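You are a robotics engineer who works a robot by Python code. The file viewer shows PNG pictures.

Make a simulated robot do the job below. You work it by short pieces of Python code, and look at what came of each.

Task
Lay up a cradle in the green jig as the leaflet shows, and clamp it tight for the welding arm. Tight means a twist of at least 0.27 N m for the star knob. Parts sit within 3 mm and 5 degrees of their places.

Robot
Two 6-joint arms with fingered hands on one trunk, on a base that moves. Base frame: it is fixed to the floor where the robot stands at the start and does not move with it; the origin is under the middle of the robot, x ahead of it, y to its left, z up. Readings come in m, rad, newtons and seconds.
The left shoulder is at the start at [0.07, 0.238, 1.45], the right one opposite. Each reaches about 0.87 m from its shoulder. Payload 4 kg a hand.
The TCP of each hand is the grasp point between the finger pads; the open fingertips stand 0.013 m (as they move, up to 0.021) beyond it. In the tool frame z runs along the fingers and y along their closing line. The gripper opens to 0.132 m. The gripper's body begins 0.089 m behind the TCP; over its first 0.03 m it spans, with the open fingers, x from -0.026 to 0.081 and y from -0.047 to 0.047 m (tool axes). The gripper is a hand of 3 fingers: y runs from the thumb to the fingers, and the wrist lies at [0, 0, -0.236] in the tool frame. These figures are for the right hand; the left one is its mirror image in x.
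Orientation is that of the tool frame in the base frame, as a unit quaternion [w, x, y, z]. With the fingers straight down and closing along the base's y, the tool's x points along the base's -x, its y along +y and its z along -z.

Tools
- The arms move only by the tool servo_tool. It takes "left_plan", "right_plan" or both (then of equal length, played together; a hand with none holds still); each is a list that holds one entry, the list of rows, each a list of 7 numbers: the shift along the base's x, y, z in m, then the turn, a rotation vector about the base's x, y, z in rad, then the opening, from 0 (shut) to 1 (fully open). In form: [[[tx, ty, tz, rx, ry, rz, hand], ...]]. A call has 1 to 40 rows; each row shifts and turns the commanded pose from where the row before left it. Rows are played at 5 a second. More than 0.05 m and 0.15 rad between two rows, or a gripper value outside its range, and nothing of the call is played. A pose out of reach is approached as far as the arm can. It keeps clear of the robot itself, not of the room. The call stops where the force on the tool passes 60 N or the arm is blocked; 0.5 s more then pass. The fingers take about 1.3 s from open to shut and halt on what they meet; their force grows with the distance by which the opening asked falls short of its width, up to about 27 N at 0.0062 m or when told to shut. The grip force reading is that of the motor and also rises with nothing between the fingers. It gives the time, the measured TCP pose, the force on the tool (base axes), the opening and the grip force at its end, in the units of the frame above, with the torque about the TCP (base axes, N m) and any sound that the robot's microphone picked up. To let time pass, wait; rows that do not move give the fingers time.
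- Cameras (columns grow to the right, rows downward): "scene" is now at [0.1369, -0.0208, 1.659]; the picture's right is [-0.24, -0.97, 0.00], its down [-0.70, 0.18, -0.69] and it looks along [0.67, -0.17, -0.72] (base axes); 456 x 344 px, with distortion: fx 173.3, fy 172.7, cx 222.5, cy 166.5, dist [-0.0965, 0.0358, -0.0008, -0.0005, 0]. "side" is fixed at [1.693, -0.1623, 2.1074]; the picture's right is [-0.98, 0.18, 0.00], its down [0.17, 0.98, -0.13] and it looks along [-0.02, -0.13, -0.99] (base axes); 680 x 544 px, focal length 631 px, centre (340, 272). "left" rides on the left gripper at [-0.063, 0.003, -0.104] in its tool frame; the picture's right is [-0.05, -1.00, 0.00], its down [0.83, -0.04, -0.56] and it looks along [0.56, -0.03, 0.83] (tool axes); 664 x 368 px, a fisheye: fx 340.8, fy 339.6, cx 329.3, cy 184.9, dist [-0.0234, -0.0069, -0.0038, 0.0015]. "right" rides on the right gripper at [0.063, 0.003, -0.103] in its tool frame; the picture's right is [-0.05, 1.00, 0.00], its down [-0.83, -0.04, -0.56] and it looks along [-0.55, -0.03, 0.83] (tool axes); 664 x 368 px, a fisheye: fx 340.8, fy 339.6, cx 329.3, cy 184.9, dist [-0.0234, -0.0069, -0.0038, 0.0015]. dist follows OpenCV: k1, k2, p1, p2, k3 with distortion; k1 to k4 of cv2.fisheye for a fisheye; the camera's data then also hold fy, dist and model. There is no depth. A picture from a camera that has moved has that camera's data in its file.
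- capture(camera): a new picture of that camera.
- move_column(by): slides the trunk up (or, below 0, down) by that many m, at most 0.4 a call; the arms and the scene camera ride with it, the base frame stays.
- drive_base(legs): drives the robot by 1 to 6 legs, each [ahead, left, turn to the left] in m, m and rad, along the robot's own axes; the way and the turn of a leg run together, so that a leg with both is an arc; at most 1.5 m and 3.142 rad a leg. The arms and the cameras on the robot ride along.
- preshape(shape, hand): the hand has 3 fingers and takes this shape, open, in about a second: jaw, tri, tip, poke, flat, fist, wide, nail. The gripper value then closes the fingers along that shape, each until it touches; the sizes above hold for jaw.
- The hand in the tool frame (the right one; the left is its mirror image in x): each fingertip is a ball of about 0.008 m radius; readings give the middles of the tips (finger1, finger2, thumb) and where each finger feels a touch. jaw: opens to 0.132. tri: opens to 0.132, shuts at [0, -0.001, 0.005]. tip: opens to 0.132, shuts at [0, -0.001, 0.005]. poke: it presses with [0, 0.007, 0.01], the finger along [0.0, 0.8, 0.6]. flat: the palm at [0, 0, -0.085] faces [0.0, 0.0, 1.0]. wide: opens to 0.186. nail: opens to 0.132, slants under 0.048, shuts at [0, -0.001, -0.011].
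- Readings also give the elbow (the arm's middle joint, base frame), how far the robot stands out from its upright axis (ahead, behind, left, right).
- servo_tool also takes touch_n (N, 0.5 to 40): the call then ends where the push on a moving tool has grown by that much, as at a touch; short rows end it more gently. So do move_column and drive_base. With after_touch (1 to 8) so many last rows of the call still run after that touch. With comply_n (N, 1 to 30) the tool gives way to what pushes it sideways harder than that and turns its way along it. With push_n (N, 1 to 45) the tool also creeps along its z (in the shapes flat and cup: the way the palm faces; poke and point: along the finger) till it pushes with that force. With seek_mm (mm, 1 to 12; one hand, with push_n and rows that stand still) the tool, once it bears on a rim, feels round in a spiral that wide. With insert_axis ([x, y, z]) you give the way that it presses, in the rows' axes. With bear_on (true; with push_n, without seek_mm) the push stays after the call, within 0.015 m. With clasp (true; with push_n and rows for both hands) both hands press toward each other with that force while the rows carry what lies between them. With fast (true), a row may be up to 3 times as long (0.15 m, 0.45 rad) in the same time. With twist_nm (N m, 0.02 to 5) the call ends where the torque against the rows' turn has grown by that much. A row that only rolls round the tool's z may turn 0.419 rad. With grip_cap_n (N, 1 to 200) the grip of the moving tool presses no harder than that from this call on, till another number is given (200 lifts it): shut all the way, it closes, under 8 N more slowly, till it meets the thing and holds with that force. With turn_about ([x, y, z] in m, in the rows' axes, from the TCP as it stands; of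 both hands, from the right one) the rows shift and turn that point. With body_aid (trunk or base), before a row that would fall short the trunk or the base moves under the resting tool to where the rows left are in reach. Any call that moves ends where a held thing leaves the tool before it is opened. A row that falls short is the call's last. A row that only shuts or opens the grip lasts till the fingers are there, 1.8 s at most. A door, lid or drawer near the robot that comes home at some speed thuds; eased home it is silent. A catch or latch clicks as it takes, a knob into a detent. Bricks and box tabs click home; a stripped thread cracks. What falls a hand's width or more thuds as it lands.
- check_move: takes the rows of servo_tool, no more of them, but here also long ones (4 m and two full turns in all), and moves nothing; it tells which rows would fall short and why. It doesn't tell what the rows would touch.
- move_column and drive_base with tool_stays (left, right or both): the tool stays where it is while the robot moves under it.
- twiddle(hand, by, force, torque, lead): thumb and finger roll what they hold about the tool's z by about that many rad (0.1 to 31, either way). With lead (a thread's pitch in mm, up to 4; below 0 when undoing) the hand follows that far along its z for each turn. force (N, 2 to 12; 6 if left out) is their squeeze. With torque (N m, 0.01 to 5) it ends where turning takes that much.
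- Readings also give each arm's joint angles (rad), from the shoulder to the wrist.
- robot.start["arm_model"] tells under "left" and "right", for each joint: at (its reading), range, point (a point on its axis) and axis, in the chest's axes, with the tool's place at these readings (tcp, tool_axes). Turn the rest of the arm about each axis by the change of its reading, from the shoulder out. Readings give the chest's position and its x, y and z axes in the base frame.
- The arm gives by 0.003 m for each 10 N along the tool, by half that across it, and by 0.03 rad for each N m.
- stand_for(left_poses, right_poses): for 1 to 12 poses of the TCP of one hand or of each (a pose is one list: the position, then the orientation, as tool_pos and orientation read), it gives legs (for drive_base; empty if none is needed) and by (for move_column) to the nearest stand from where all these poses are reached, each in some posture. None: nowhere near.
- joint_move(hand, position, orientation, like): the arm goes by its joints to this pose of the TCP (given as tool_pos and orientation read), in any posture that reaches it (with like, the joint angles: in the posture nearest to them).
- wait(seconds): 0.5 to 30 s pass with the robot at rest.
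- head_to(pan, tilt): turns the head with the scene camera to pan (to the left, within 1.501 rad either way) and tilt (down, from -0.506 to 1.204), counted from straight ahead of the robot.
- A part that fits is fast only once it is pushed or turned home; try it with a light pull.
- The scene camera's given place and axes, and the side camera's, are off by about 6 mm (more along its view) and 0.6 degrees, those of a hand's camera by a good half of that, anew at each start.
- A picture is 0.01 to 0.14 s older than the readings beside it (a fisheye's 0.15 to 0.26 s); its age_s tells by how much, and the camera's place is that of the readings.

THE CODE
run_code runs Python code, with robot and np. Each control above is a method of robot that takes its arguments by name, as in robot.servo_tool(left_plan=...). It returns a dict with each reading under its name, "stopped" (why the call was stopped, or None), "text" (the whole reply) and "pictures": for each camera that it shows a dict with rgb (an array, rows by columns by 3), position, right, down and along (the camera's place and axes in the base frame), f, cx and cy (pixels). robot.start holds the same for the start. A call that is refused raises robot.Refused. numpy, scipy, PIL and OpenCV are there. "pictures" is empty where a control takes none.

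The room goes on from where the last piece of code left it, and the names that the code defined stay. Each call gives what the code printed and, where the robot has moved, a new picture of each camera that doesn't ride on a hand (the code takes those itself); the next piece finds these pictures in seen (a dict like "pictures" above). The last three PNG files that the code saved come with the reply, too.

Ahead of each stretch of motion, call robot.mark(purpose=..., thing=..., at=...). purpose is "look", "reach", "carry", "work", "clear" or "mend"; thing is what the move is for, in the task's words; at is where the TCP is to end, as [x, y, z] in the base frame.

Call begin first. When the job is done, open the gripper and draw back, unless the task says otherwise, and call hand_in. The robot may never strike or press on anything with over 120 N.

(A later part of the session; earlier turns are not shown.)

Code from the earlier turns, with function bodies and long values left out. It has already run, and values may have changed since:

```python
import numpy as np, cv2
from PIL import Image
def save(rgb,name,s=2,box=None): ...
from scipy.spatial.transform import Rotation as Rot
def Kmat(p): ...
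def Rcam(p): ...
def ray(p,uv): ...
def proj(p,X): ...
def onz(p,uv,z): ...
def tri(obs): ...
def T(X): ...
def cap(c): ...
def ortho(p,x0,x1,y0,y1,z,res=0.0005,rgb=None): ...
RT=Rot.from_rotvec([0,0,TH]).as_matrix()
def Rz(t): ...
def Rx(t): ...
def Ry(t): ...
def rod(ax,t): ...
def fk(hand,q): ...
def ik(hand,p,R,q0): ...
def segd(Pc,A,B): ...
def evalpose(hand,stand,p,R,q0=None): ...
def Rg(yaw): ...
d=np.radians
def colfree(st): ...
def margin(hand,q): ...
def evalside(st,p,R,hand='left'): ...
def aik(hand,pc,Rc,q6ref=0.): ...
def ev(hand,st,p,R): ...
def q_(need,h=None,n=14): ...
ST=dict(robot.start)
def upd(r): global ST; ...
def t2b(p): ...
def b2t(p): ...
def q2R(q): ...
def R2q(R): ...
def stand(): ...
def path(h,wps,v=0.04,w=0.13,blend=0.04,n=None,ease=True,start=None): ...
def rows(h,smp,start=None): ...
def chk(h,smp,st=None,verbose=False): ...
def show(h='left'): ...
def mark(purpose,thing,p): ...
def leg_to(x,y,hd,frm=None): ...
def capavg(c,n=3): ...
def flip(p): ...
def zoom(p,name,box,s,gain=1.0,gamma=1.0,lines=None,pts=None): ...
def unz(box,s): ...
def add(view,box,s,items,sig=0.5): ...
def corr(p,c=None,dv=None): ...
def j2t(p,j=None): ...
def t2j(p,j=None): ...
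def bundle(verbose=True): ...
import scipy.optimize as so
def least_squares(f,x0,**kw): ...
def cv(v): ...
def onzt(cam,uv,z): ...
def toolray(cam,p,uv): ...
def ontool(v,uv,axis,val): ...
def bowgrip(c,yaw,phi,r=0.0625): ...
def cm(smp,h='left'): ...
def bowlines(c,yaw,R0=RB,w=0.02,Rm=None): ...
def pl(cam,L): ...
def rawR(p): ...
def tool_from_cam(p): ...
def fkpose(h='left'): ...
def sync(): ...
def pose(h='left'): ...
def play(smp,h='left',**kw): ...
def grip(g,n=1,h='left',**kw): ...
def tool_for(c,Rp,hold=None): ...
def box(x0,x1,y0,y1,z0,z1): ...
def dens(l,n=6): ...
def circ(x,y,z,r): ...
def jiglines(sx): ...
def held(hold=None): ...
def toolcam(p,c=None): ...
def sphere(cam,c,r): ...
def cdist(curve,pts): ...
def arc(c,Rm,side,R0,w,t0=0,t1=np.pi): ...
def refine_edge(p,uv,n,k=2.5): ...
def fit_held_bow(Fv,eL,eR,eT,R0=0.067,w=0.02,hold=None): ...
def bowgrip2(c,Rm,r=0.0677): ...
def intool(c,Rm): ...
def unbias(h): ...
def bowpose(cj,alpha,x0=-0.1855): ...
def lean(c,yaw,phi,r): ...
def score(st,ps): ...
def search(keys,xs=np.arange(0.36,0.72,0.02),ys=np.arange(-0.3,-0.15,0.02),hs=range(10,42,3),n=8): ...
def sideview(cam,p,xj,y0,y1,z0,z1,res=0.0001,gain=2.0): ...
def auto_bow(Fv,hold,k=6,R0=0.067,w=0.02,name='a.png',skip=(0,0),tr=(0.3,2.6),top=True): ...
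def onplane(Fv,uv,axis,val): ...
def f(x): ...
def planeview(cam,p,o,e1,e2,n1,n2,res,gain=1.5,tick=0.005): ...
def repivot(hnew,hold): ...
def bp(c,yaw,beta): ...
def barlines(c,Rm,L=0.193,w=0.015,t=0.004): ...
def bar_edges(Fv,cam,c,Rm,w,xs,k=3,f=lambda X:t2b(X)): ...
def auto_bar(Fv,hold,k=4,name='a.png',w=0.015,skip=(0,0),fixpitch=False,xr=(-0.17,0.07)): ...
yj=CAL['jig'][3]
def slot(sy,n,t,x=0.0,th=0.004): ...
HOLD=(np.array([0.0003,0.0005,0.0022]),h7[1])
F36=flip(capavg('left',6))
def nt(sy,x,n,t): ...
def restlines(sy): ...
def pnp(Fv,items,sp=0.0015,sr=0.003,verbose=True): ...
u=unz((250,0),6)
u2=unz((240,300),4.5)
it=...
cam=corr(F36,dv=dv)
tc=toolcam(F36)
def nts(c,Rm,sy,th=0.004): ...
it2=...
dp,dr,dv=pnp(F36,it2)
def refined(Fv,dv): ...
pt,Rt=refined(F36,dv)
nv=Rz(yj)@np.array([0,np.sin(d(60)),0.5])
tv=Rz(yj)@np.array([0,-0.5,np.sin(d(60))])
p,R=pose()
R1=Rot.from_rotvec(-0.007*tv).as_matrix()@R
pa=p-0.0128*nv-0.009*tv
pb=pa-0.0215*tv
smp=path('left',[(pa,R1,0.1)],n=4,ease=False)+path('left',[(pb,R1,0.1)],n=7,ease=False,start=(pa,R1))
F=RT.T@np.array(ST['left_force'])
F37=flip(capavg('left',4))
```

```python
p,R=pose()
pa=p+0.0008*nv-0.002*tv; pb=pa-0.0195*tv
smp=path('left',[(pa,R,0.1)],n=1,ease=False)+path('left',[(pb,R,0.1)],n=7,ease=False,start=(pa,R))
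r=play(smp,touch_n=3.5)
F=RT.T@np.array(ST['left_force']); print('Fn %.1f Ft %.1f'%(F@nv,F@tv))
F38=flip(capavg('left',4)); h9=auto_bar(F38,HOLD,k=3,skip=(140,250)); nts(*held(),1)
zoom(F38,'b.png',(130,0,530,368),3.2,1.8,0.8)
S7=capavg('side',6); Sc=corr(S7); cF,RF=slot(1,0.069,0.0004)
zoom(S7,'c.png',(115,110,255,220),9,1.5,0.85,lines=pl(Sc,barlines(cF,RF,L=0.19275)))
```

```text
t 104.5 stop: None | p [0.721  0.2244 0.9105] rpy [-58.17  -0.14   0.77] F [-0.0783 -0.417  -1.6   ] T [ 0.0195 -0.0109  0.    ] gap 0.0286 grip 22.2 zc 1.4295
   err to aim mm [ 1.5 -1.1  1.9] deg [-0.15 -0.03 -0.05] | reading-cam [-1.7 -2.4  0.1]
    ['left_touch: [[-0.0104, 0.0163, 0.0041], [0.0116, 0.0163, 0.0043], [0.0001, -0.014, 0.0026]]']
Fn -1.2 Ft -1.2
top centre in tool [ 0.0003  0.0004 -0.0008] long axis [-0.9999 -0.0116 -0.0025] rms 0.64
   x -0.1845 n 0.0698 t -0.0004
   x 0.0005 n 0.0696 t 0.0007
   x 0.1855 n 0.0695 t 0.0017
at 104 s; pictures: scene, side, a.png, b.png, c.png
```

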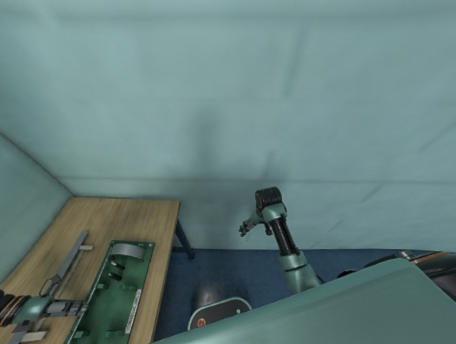

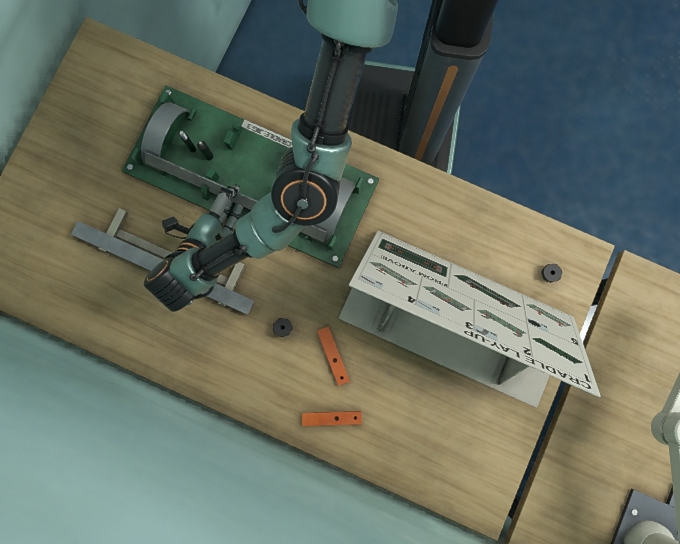

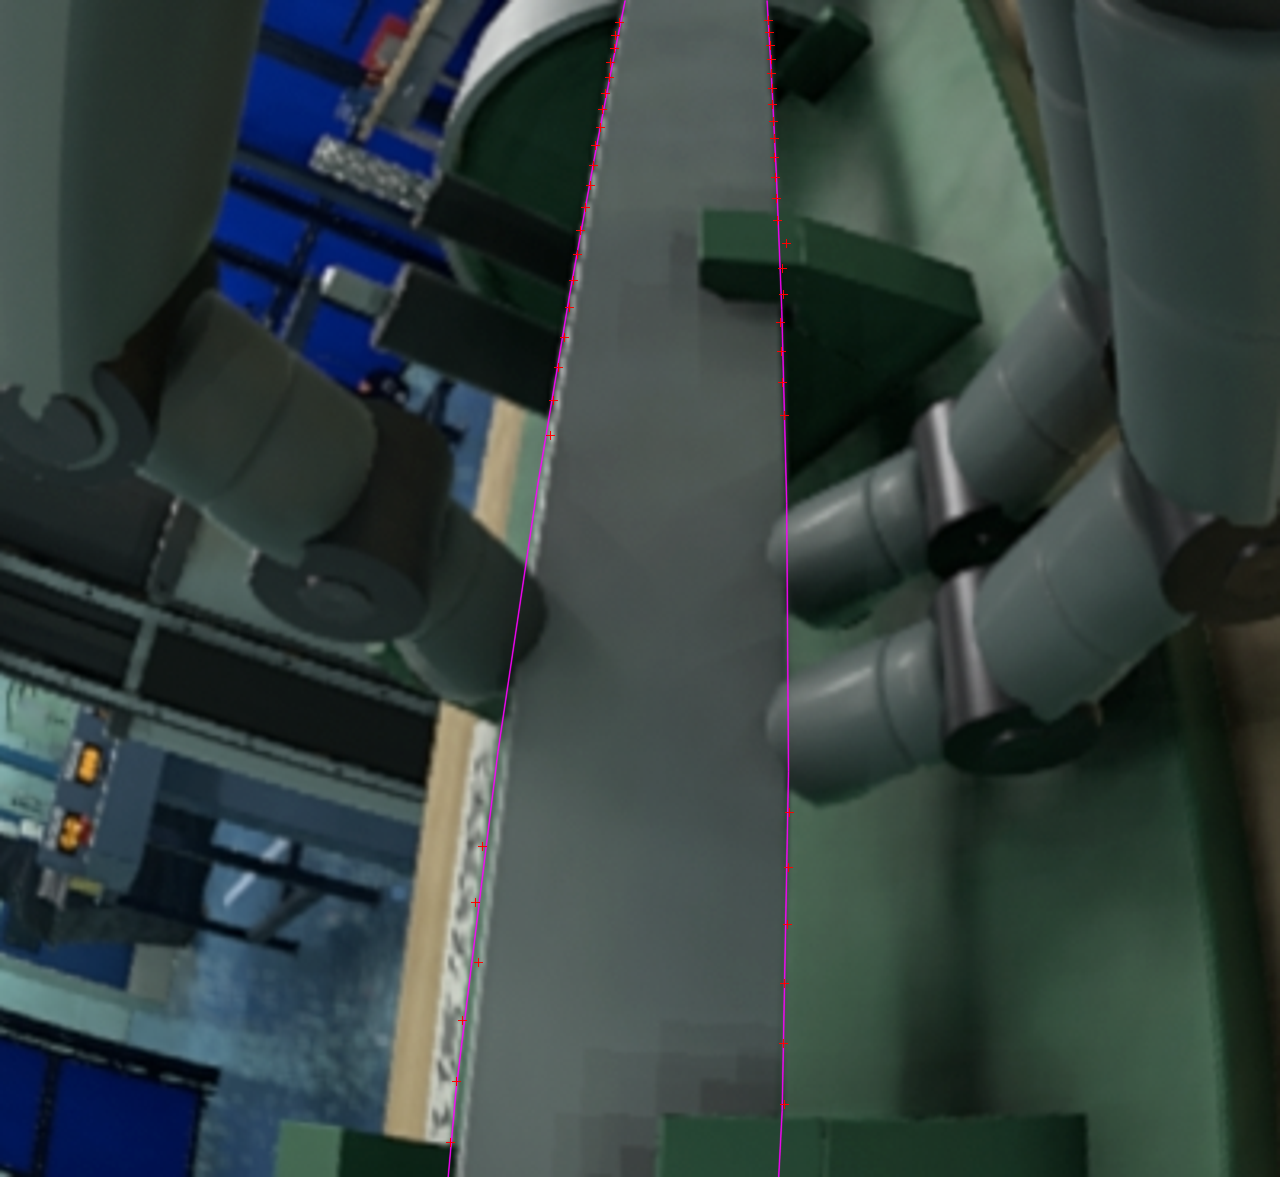

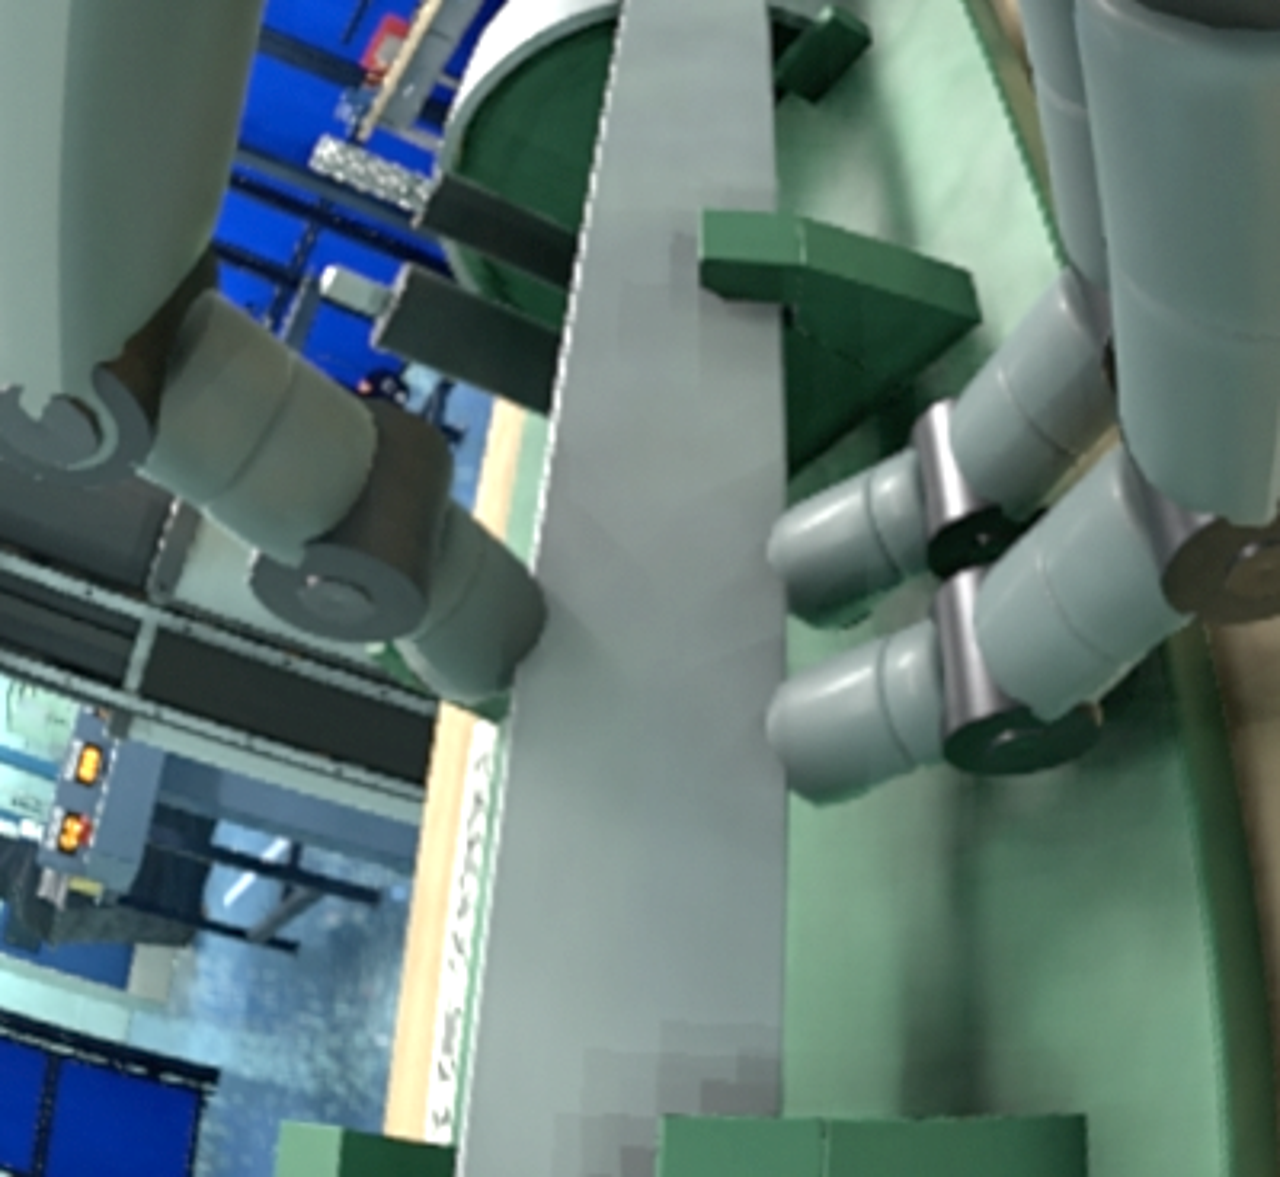

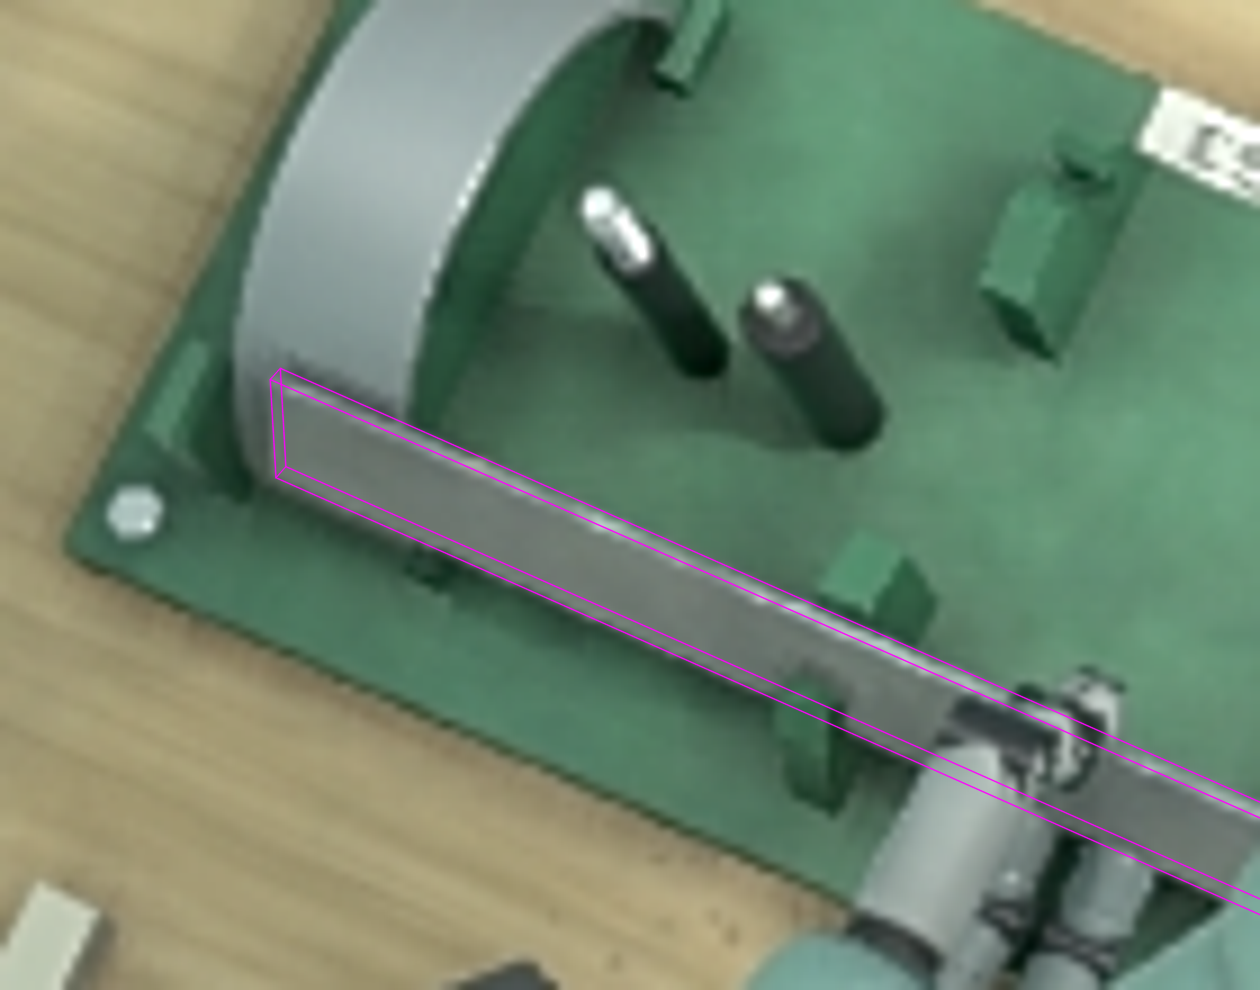

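```python
def barview(S,sy,name='a.png'):
    Sc=corr(S); c,Rm=slot(sy,0.069,0.0004); out=[]
    for x0,x1 in((-0.225,-0.155),(0.155,0.225)):
        im=planeview(Sc,S,c,Rm[:,0],Rm[:,1],(x0,x1),(-0.035,0.035),0.00011,gain=1.7,tick=0.005)
        for xx in(-0.19275,0.19275):
            X=int((xx-x0)/0.00011); cv2.line(im,(X,0),(X,120),(255,0,255),1); cv2.line(im,(X,520),(X,640),(255,0,255),1)
        out.append(im)
    Image.fromarray(np.concatenate([o[:630] for o in out],1)).save(name)
barview(S7,1)
zoom(S7,'b.png',(290,190,370,270),12,1.5,0.85,lines=pl(Sc,barlines(cF,RF,L=0.19275)))
```

```text
at 104 s; pictures: a.png, b.png
```

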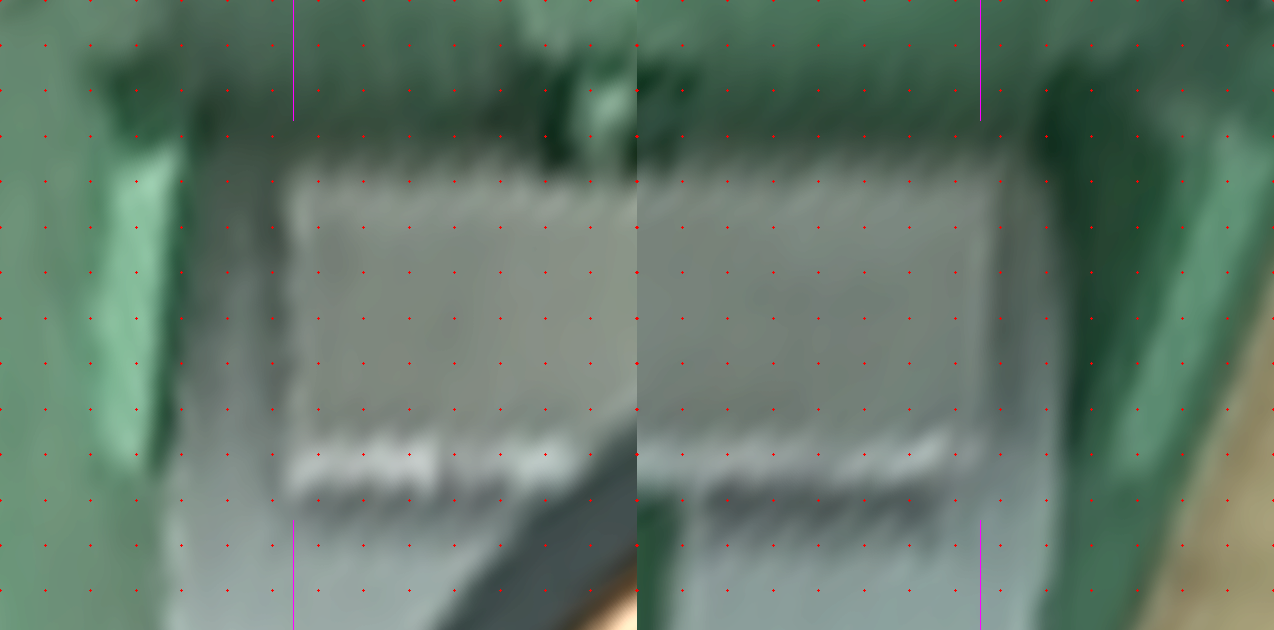

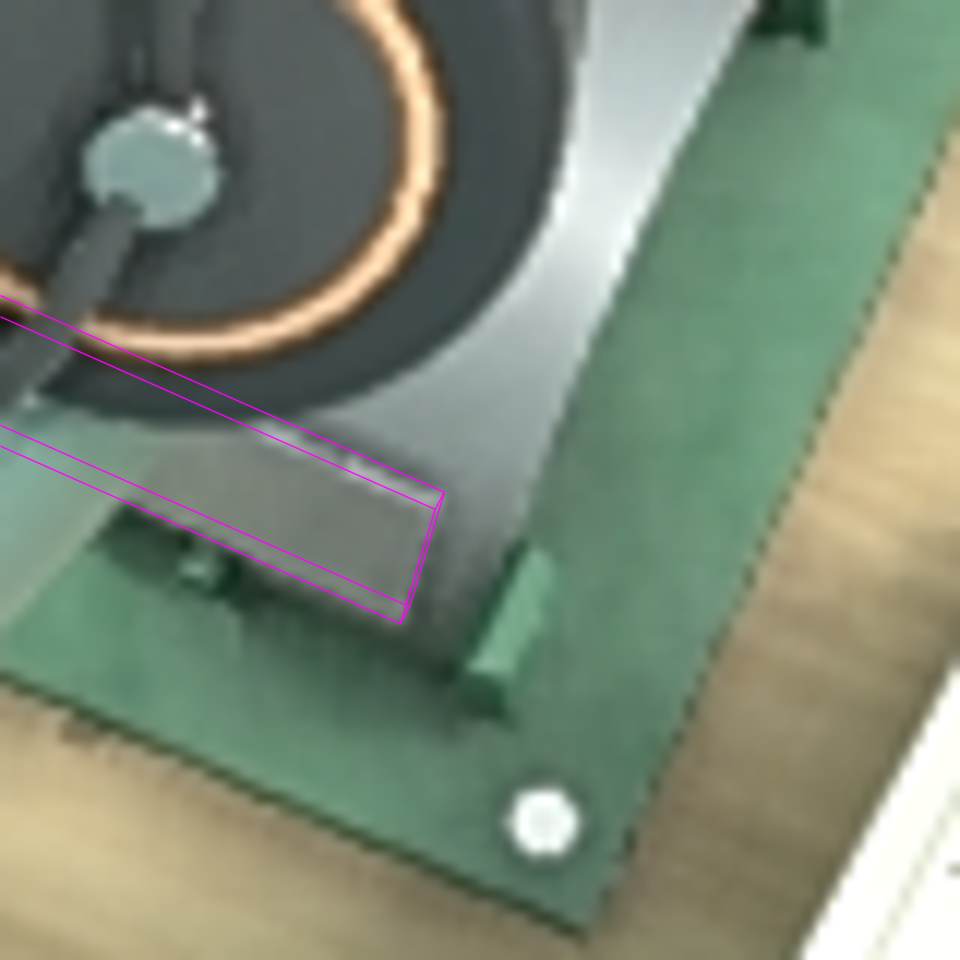

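```python
p,R=pose()
mark('clear','front bar',p+0.025*nv)
smp=[(p-0.0005*tv,R,0.26),(p+0.002*nv+0.0005*tv,R,0.29),(p+0.011*nv+0.002*tv,R,0.30),(p+0.025*nv+0.004*tv,Rx(d(2))@R,0.30)]
chk('left',smp); r=play(smp)
F39=flip(capavg('left',3)); zoom(F39,'a.png',(130,0,530,368),3.2,1.6,0.8,lines=pl(corr(F39),barlines(cF,RF,L=0.1935)))
```

```text
left rows 4 min margin 0.09 min leaflet clearance 0.092 q6 0.64 0.67 max dq 0.05
t 106.1 stop: None | p [0.718  0.2418 0.9255] rpy [-56.07  -0.02   0.95] F [-0.3689  0.7169  0.2   ] T [-0.0304 -0.0087 -0.02  ] gap 0.039 grip 0.1 zc 1.4308
   err to aim mm [-2.8 -2.2 -1. ] deg [0.1  0.14 0.18] | reading-cam [-1.6  0.6 -0.9]
at 106 s; pictures: scene, side, a.png
```

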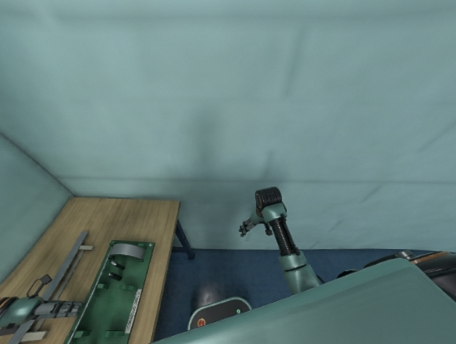

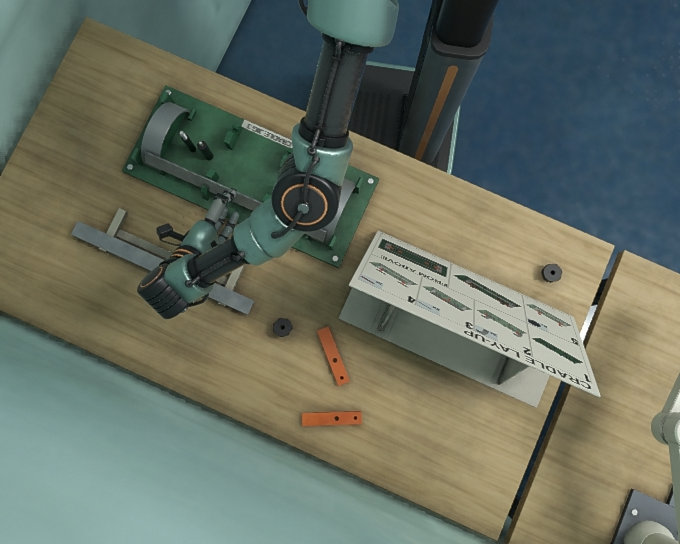

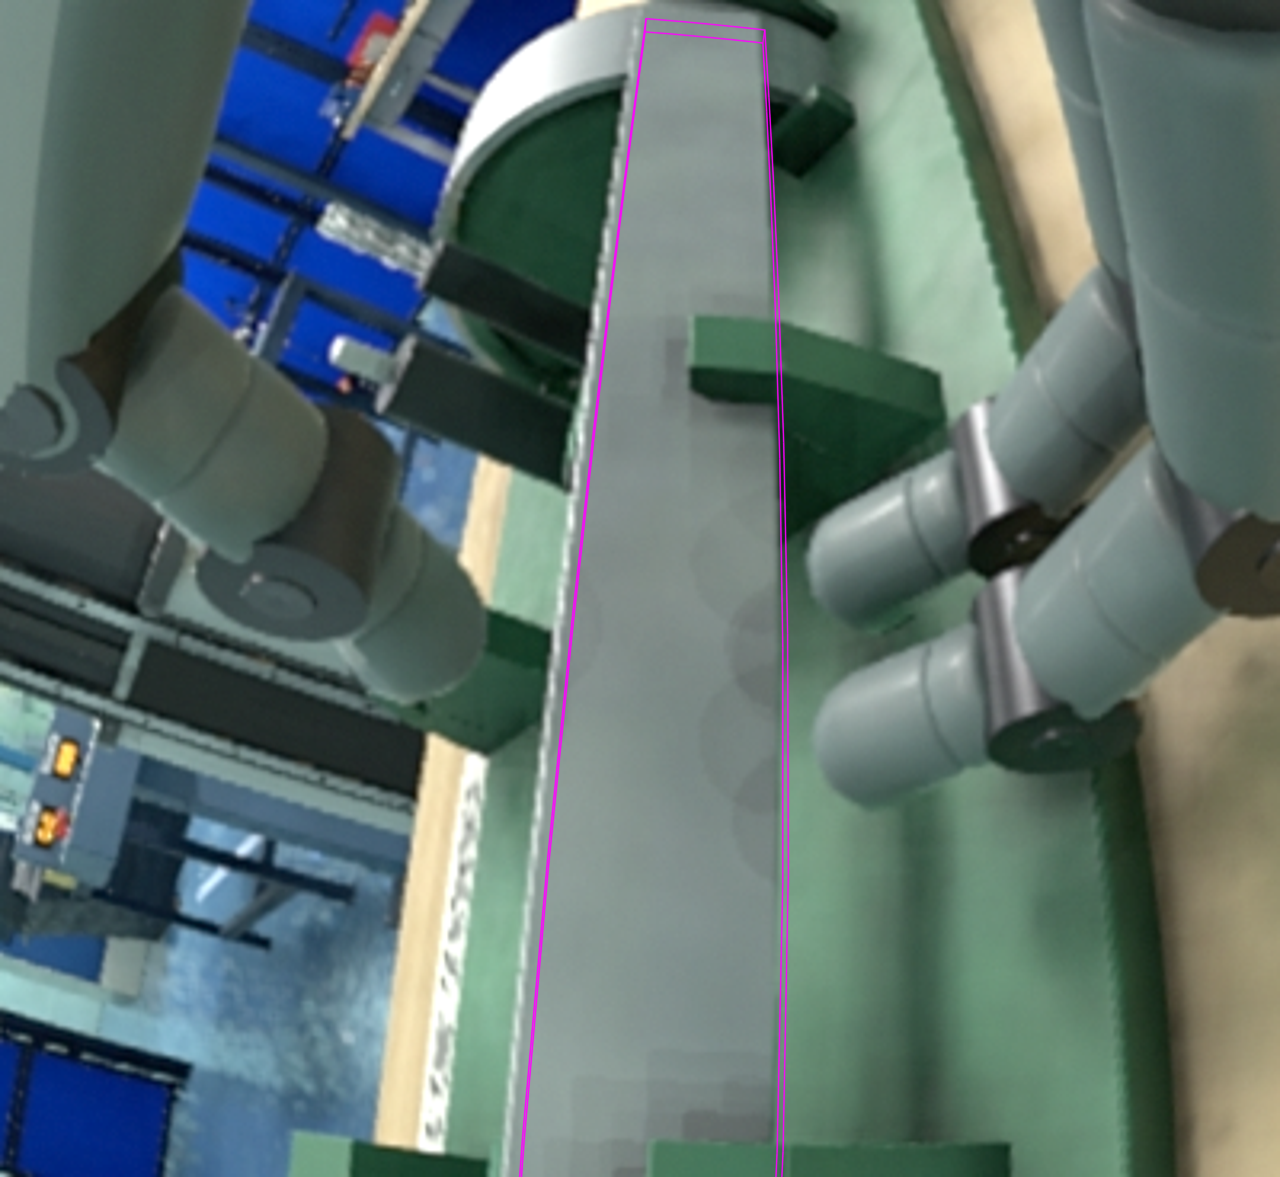

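```python
S8=capavg('side',5); Sc=corr(S8)
cB=np.array([0.7952,0.4034,0.8792]); yB=0.0094
barview(S8,1,'a.png')
zoom(S8,'b.png',(60,200,280,330),6,1.3,0.9,lines=pl(Sc,barlines(cB,Rz(yB),L=0.193)[:2]))
RB=Rg(yB)@Rx(-d(2)); pB=cB+[0,0,0.002]
mark('reach','rear bar',pB)
smp=path('left',[([0.745,0.30,0.94],Rx(-d(32))@RB,0.30),([0.79,0.395,0.93],Rx(-d(3))@RB,0.30),(pB+[0,0,0.028],RB,0.30)],v=0.035,w=0.14,blend=0.03)
chk('left',smp); cm(smp); r=play(smp)
F40=flip(capavg('left',4)); h0=intool(cB,Rz(yB)); print(h0[0]); h1=auto_bar(F40,h0,k=5,name='c.png')
```

```text
left rows 10 min margin 0.16 min leaflet clearance 0.078 q6 0.71 1.08 max dq 0.15
every row is in reach
t 108.6 stop: None | p [0.7981 0.4042 0.9069] rpy [1.88 0.16 0.78] F [-0.6823 -0.951   0.2   ] T [ 0.0278 -0.0052  0.01  ] gap 0.0391 grip 0.1 zc 1.4292
   err to aim mm [ 2.9  0.8 -2.3] deg [-0.13  0.15  0.24] | reading-cam [-0.7  1.   0.4]
[ 0.0028 -0.0017  0.0277]
top centre in tool [ 0.0028 -0.0025  0.0302] long axis [-1.     -0.0069 -0.0068] rms 0.22
at 109 s; pictures: scene, side, a.png, b.png, c.png
```

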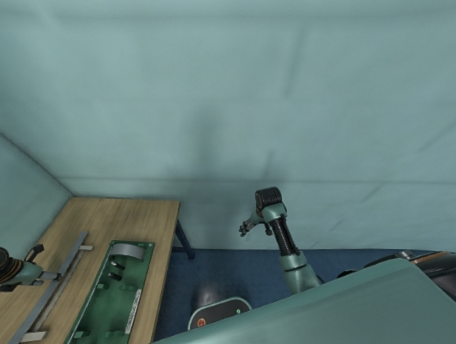

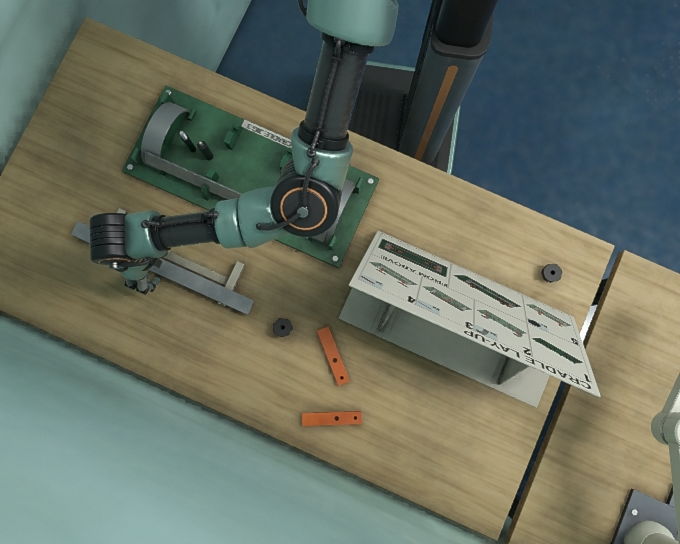

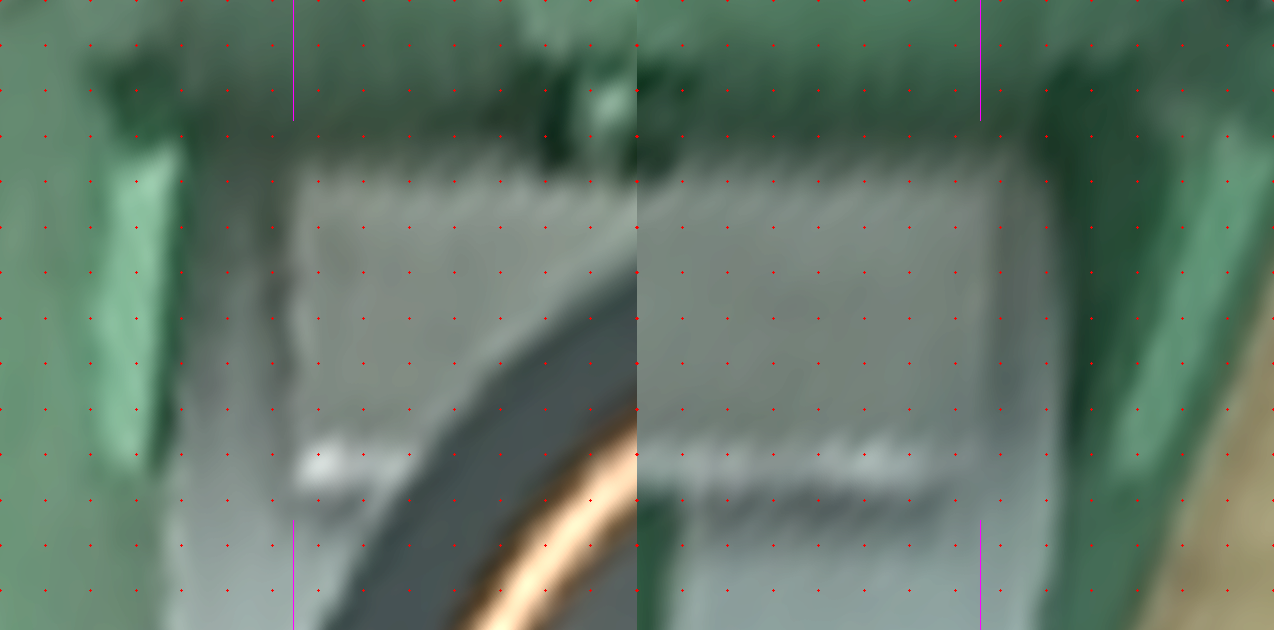

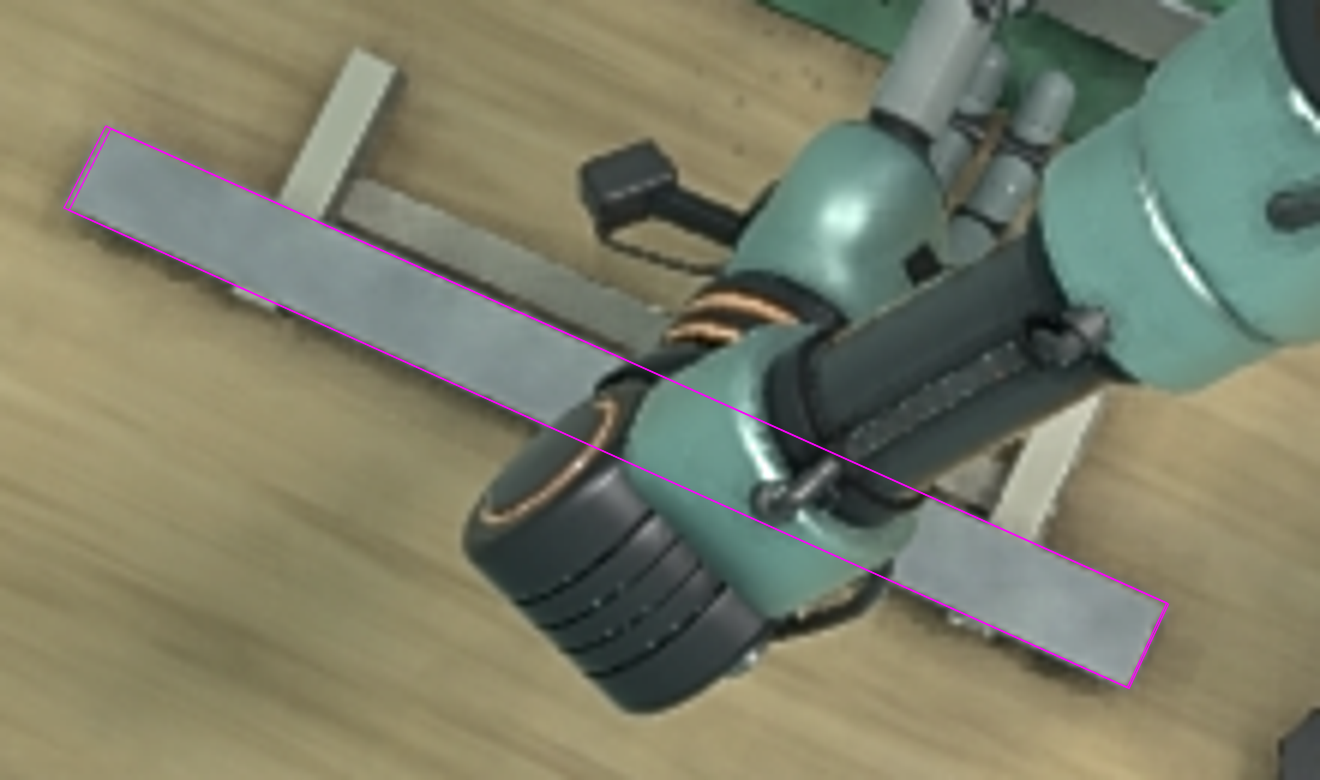

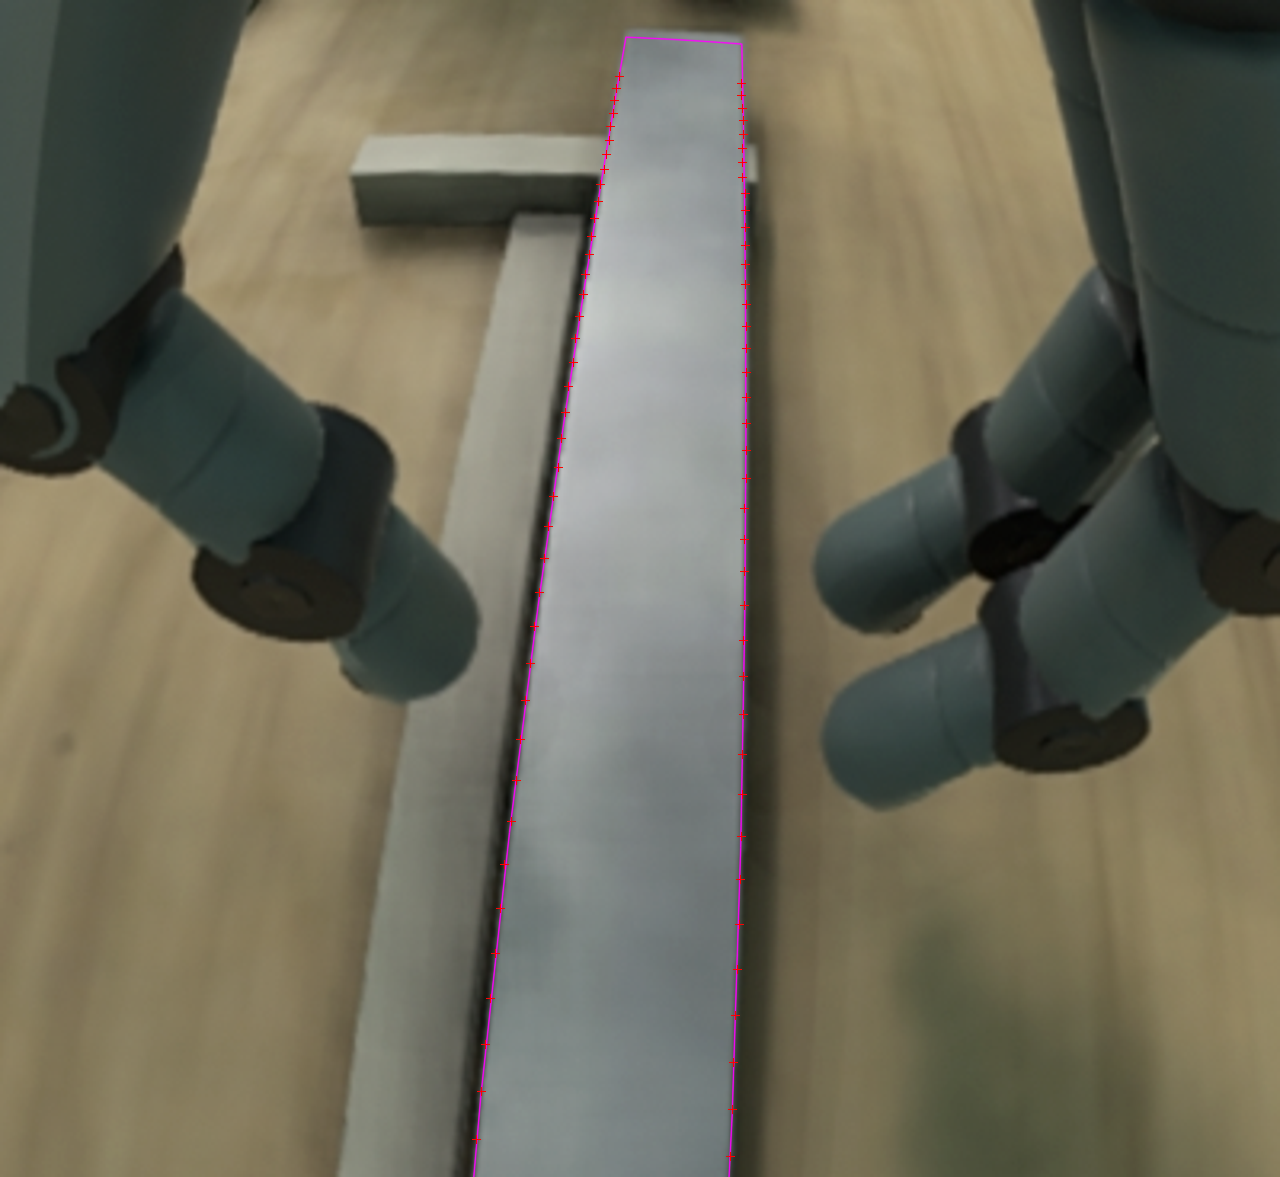

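```python
p,R=pose()
pt=p+R@[0.0028,-0.0016,0.0258]
Rn=R@Rz(0.004)
smp=path('left',[(pt,Rn,0.30)],v=0.012)
r=play(smp)
F41=flip(capavg('left',4))
p2,R2=pose()
h2=(R2.T@(p+R@h1[0]-p2),R2.T@R@h1[1]); print('pred',h2[0])
h2=auto_bar(F41,h2,k=5)
```

```text
t 110.0 stop: None | p [0.7947 0.4059 0.8833] rpy [1.83 0.11 0.22] F [ 0.2038 -0.8297  0.5   ] T [-0.0026 -0.0139 -0.03  ] gap 0.0391 grip 0.1 zc 1.4292
   err to aim mm [-0.5  2.5  2.2] deg [-0.05 -0.05 -0.33] | reading-cam [ 0.1 -2.3  1.2]
pred [-0.0005 -0.0035  0.0065]
top centre in tool [-0.0005 -0.0023  0.0044] long axis [-1.      0.0006 -0.0041] rms 0.26
at 110 s; pictures: scene, side, a.png
```

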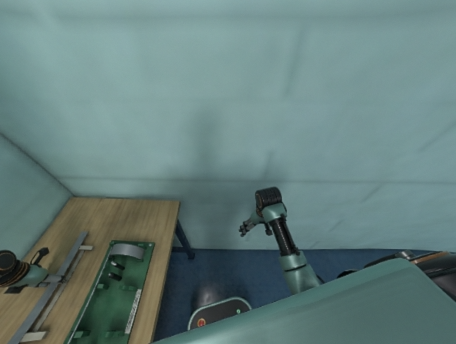

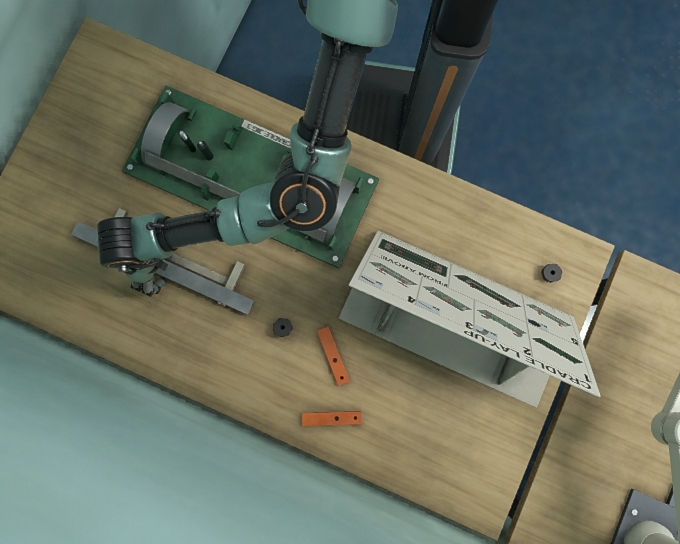

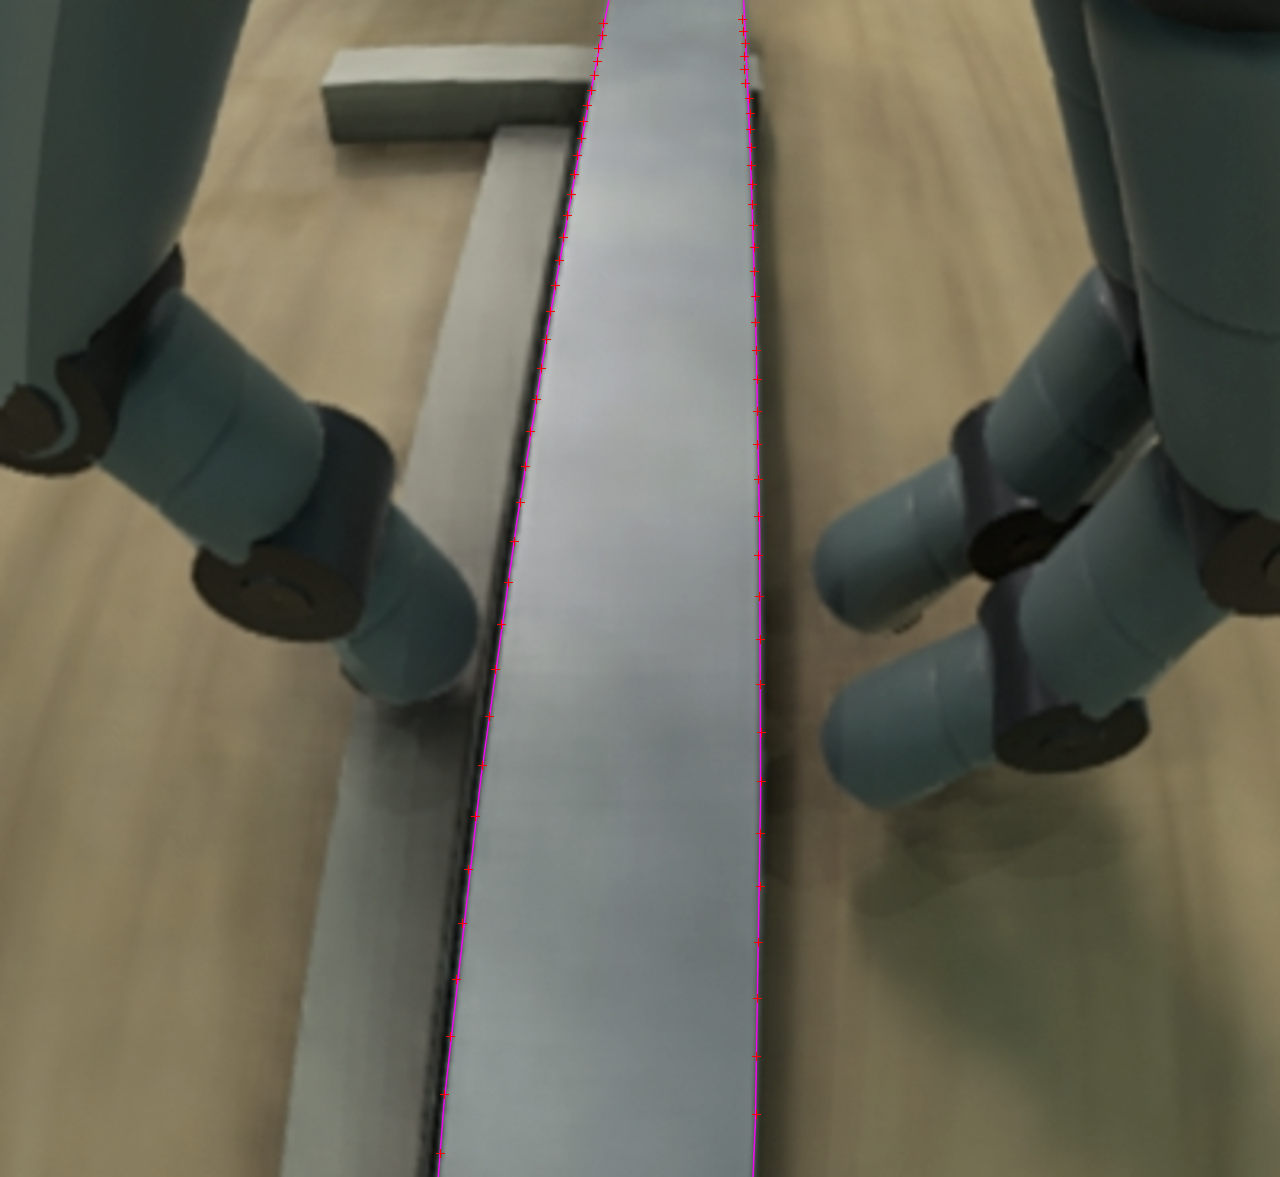

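```python
p,R=pose(); pt=p+R@[0,-0.002,0.0022]
smp=[(pt,R,0.30),(pt,R,0.28),(pt,R,0.22),(pt,R,0.1)]
r=play(smp,grip_cap_n=22); print(ST['left_fingertips'])
F42=flip(capavg('left',4))
h3=auto_bar(F42,(h2[0]-[0,-0.002,0.0025],h2[1]),k=4,skip=(140,250))
```

```text
t 111.6 stop: None | p [0.794  0.4024 0.8806] rpy [1.78 0.15 0.32] F [ 0.2173  0.3909 -0.9   ] T [ 0.0026  0.0139 -0.01  ] gap 0.0292 grip 22.4 zc 1.4292
   err to aim mm [-0.7 -1.6 -0.4] deg [-0.05  0.04  0.1 ] | reading-cam [-0.2 -0.2 -0.1]
    ['left_touch: [[-0.0125, 0.0152, 0.0036], [0.0126, 0.0152, 0.0036], [0.0, -0.0146, 0.0029]]']
[[-0.0115, 0.0214, 0.0036], [0.0121, 0.0207, 0.004], [0.0005, -0.0205, 0.0031]]
top centre in tool [-0.0005 -0.0001  0.0018] long axis [-1.      0.002  -0.0036] rms 0.2
at 112 s; pictures: scene, side, a.png
```

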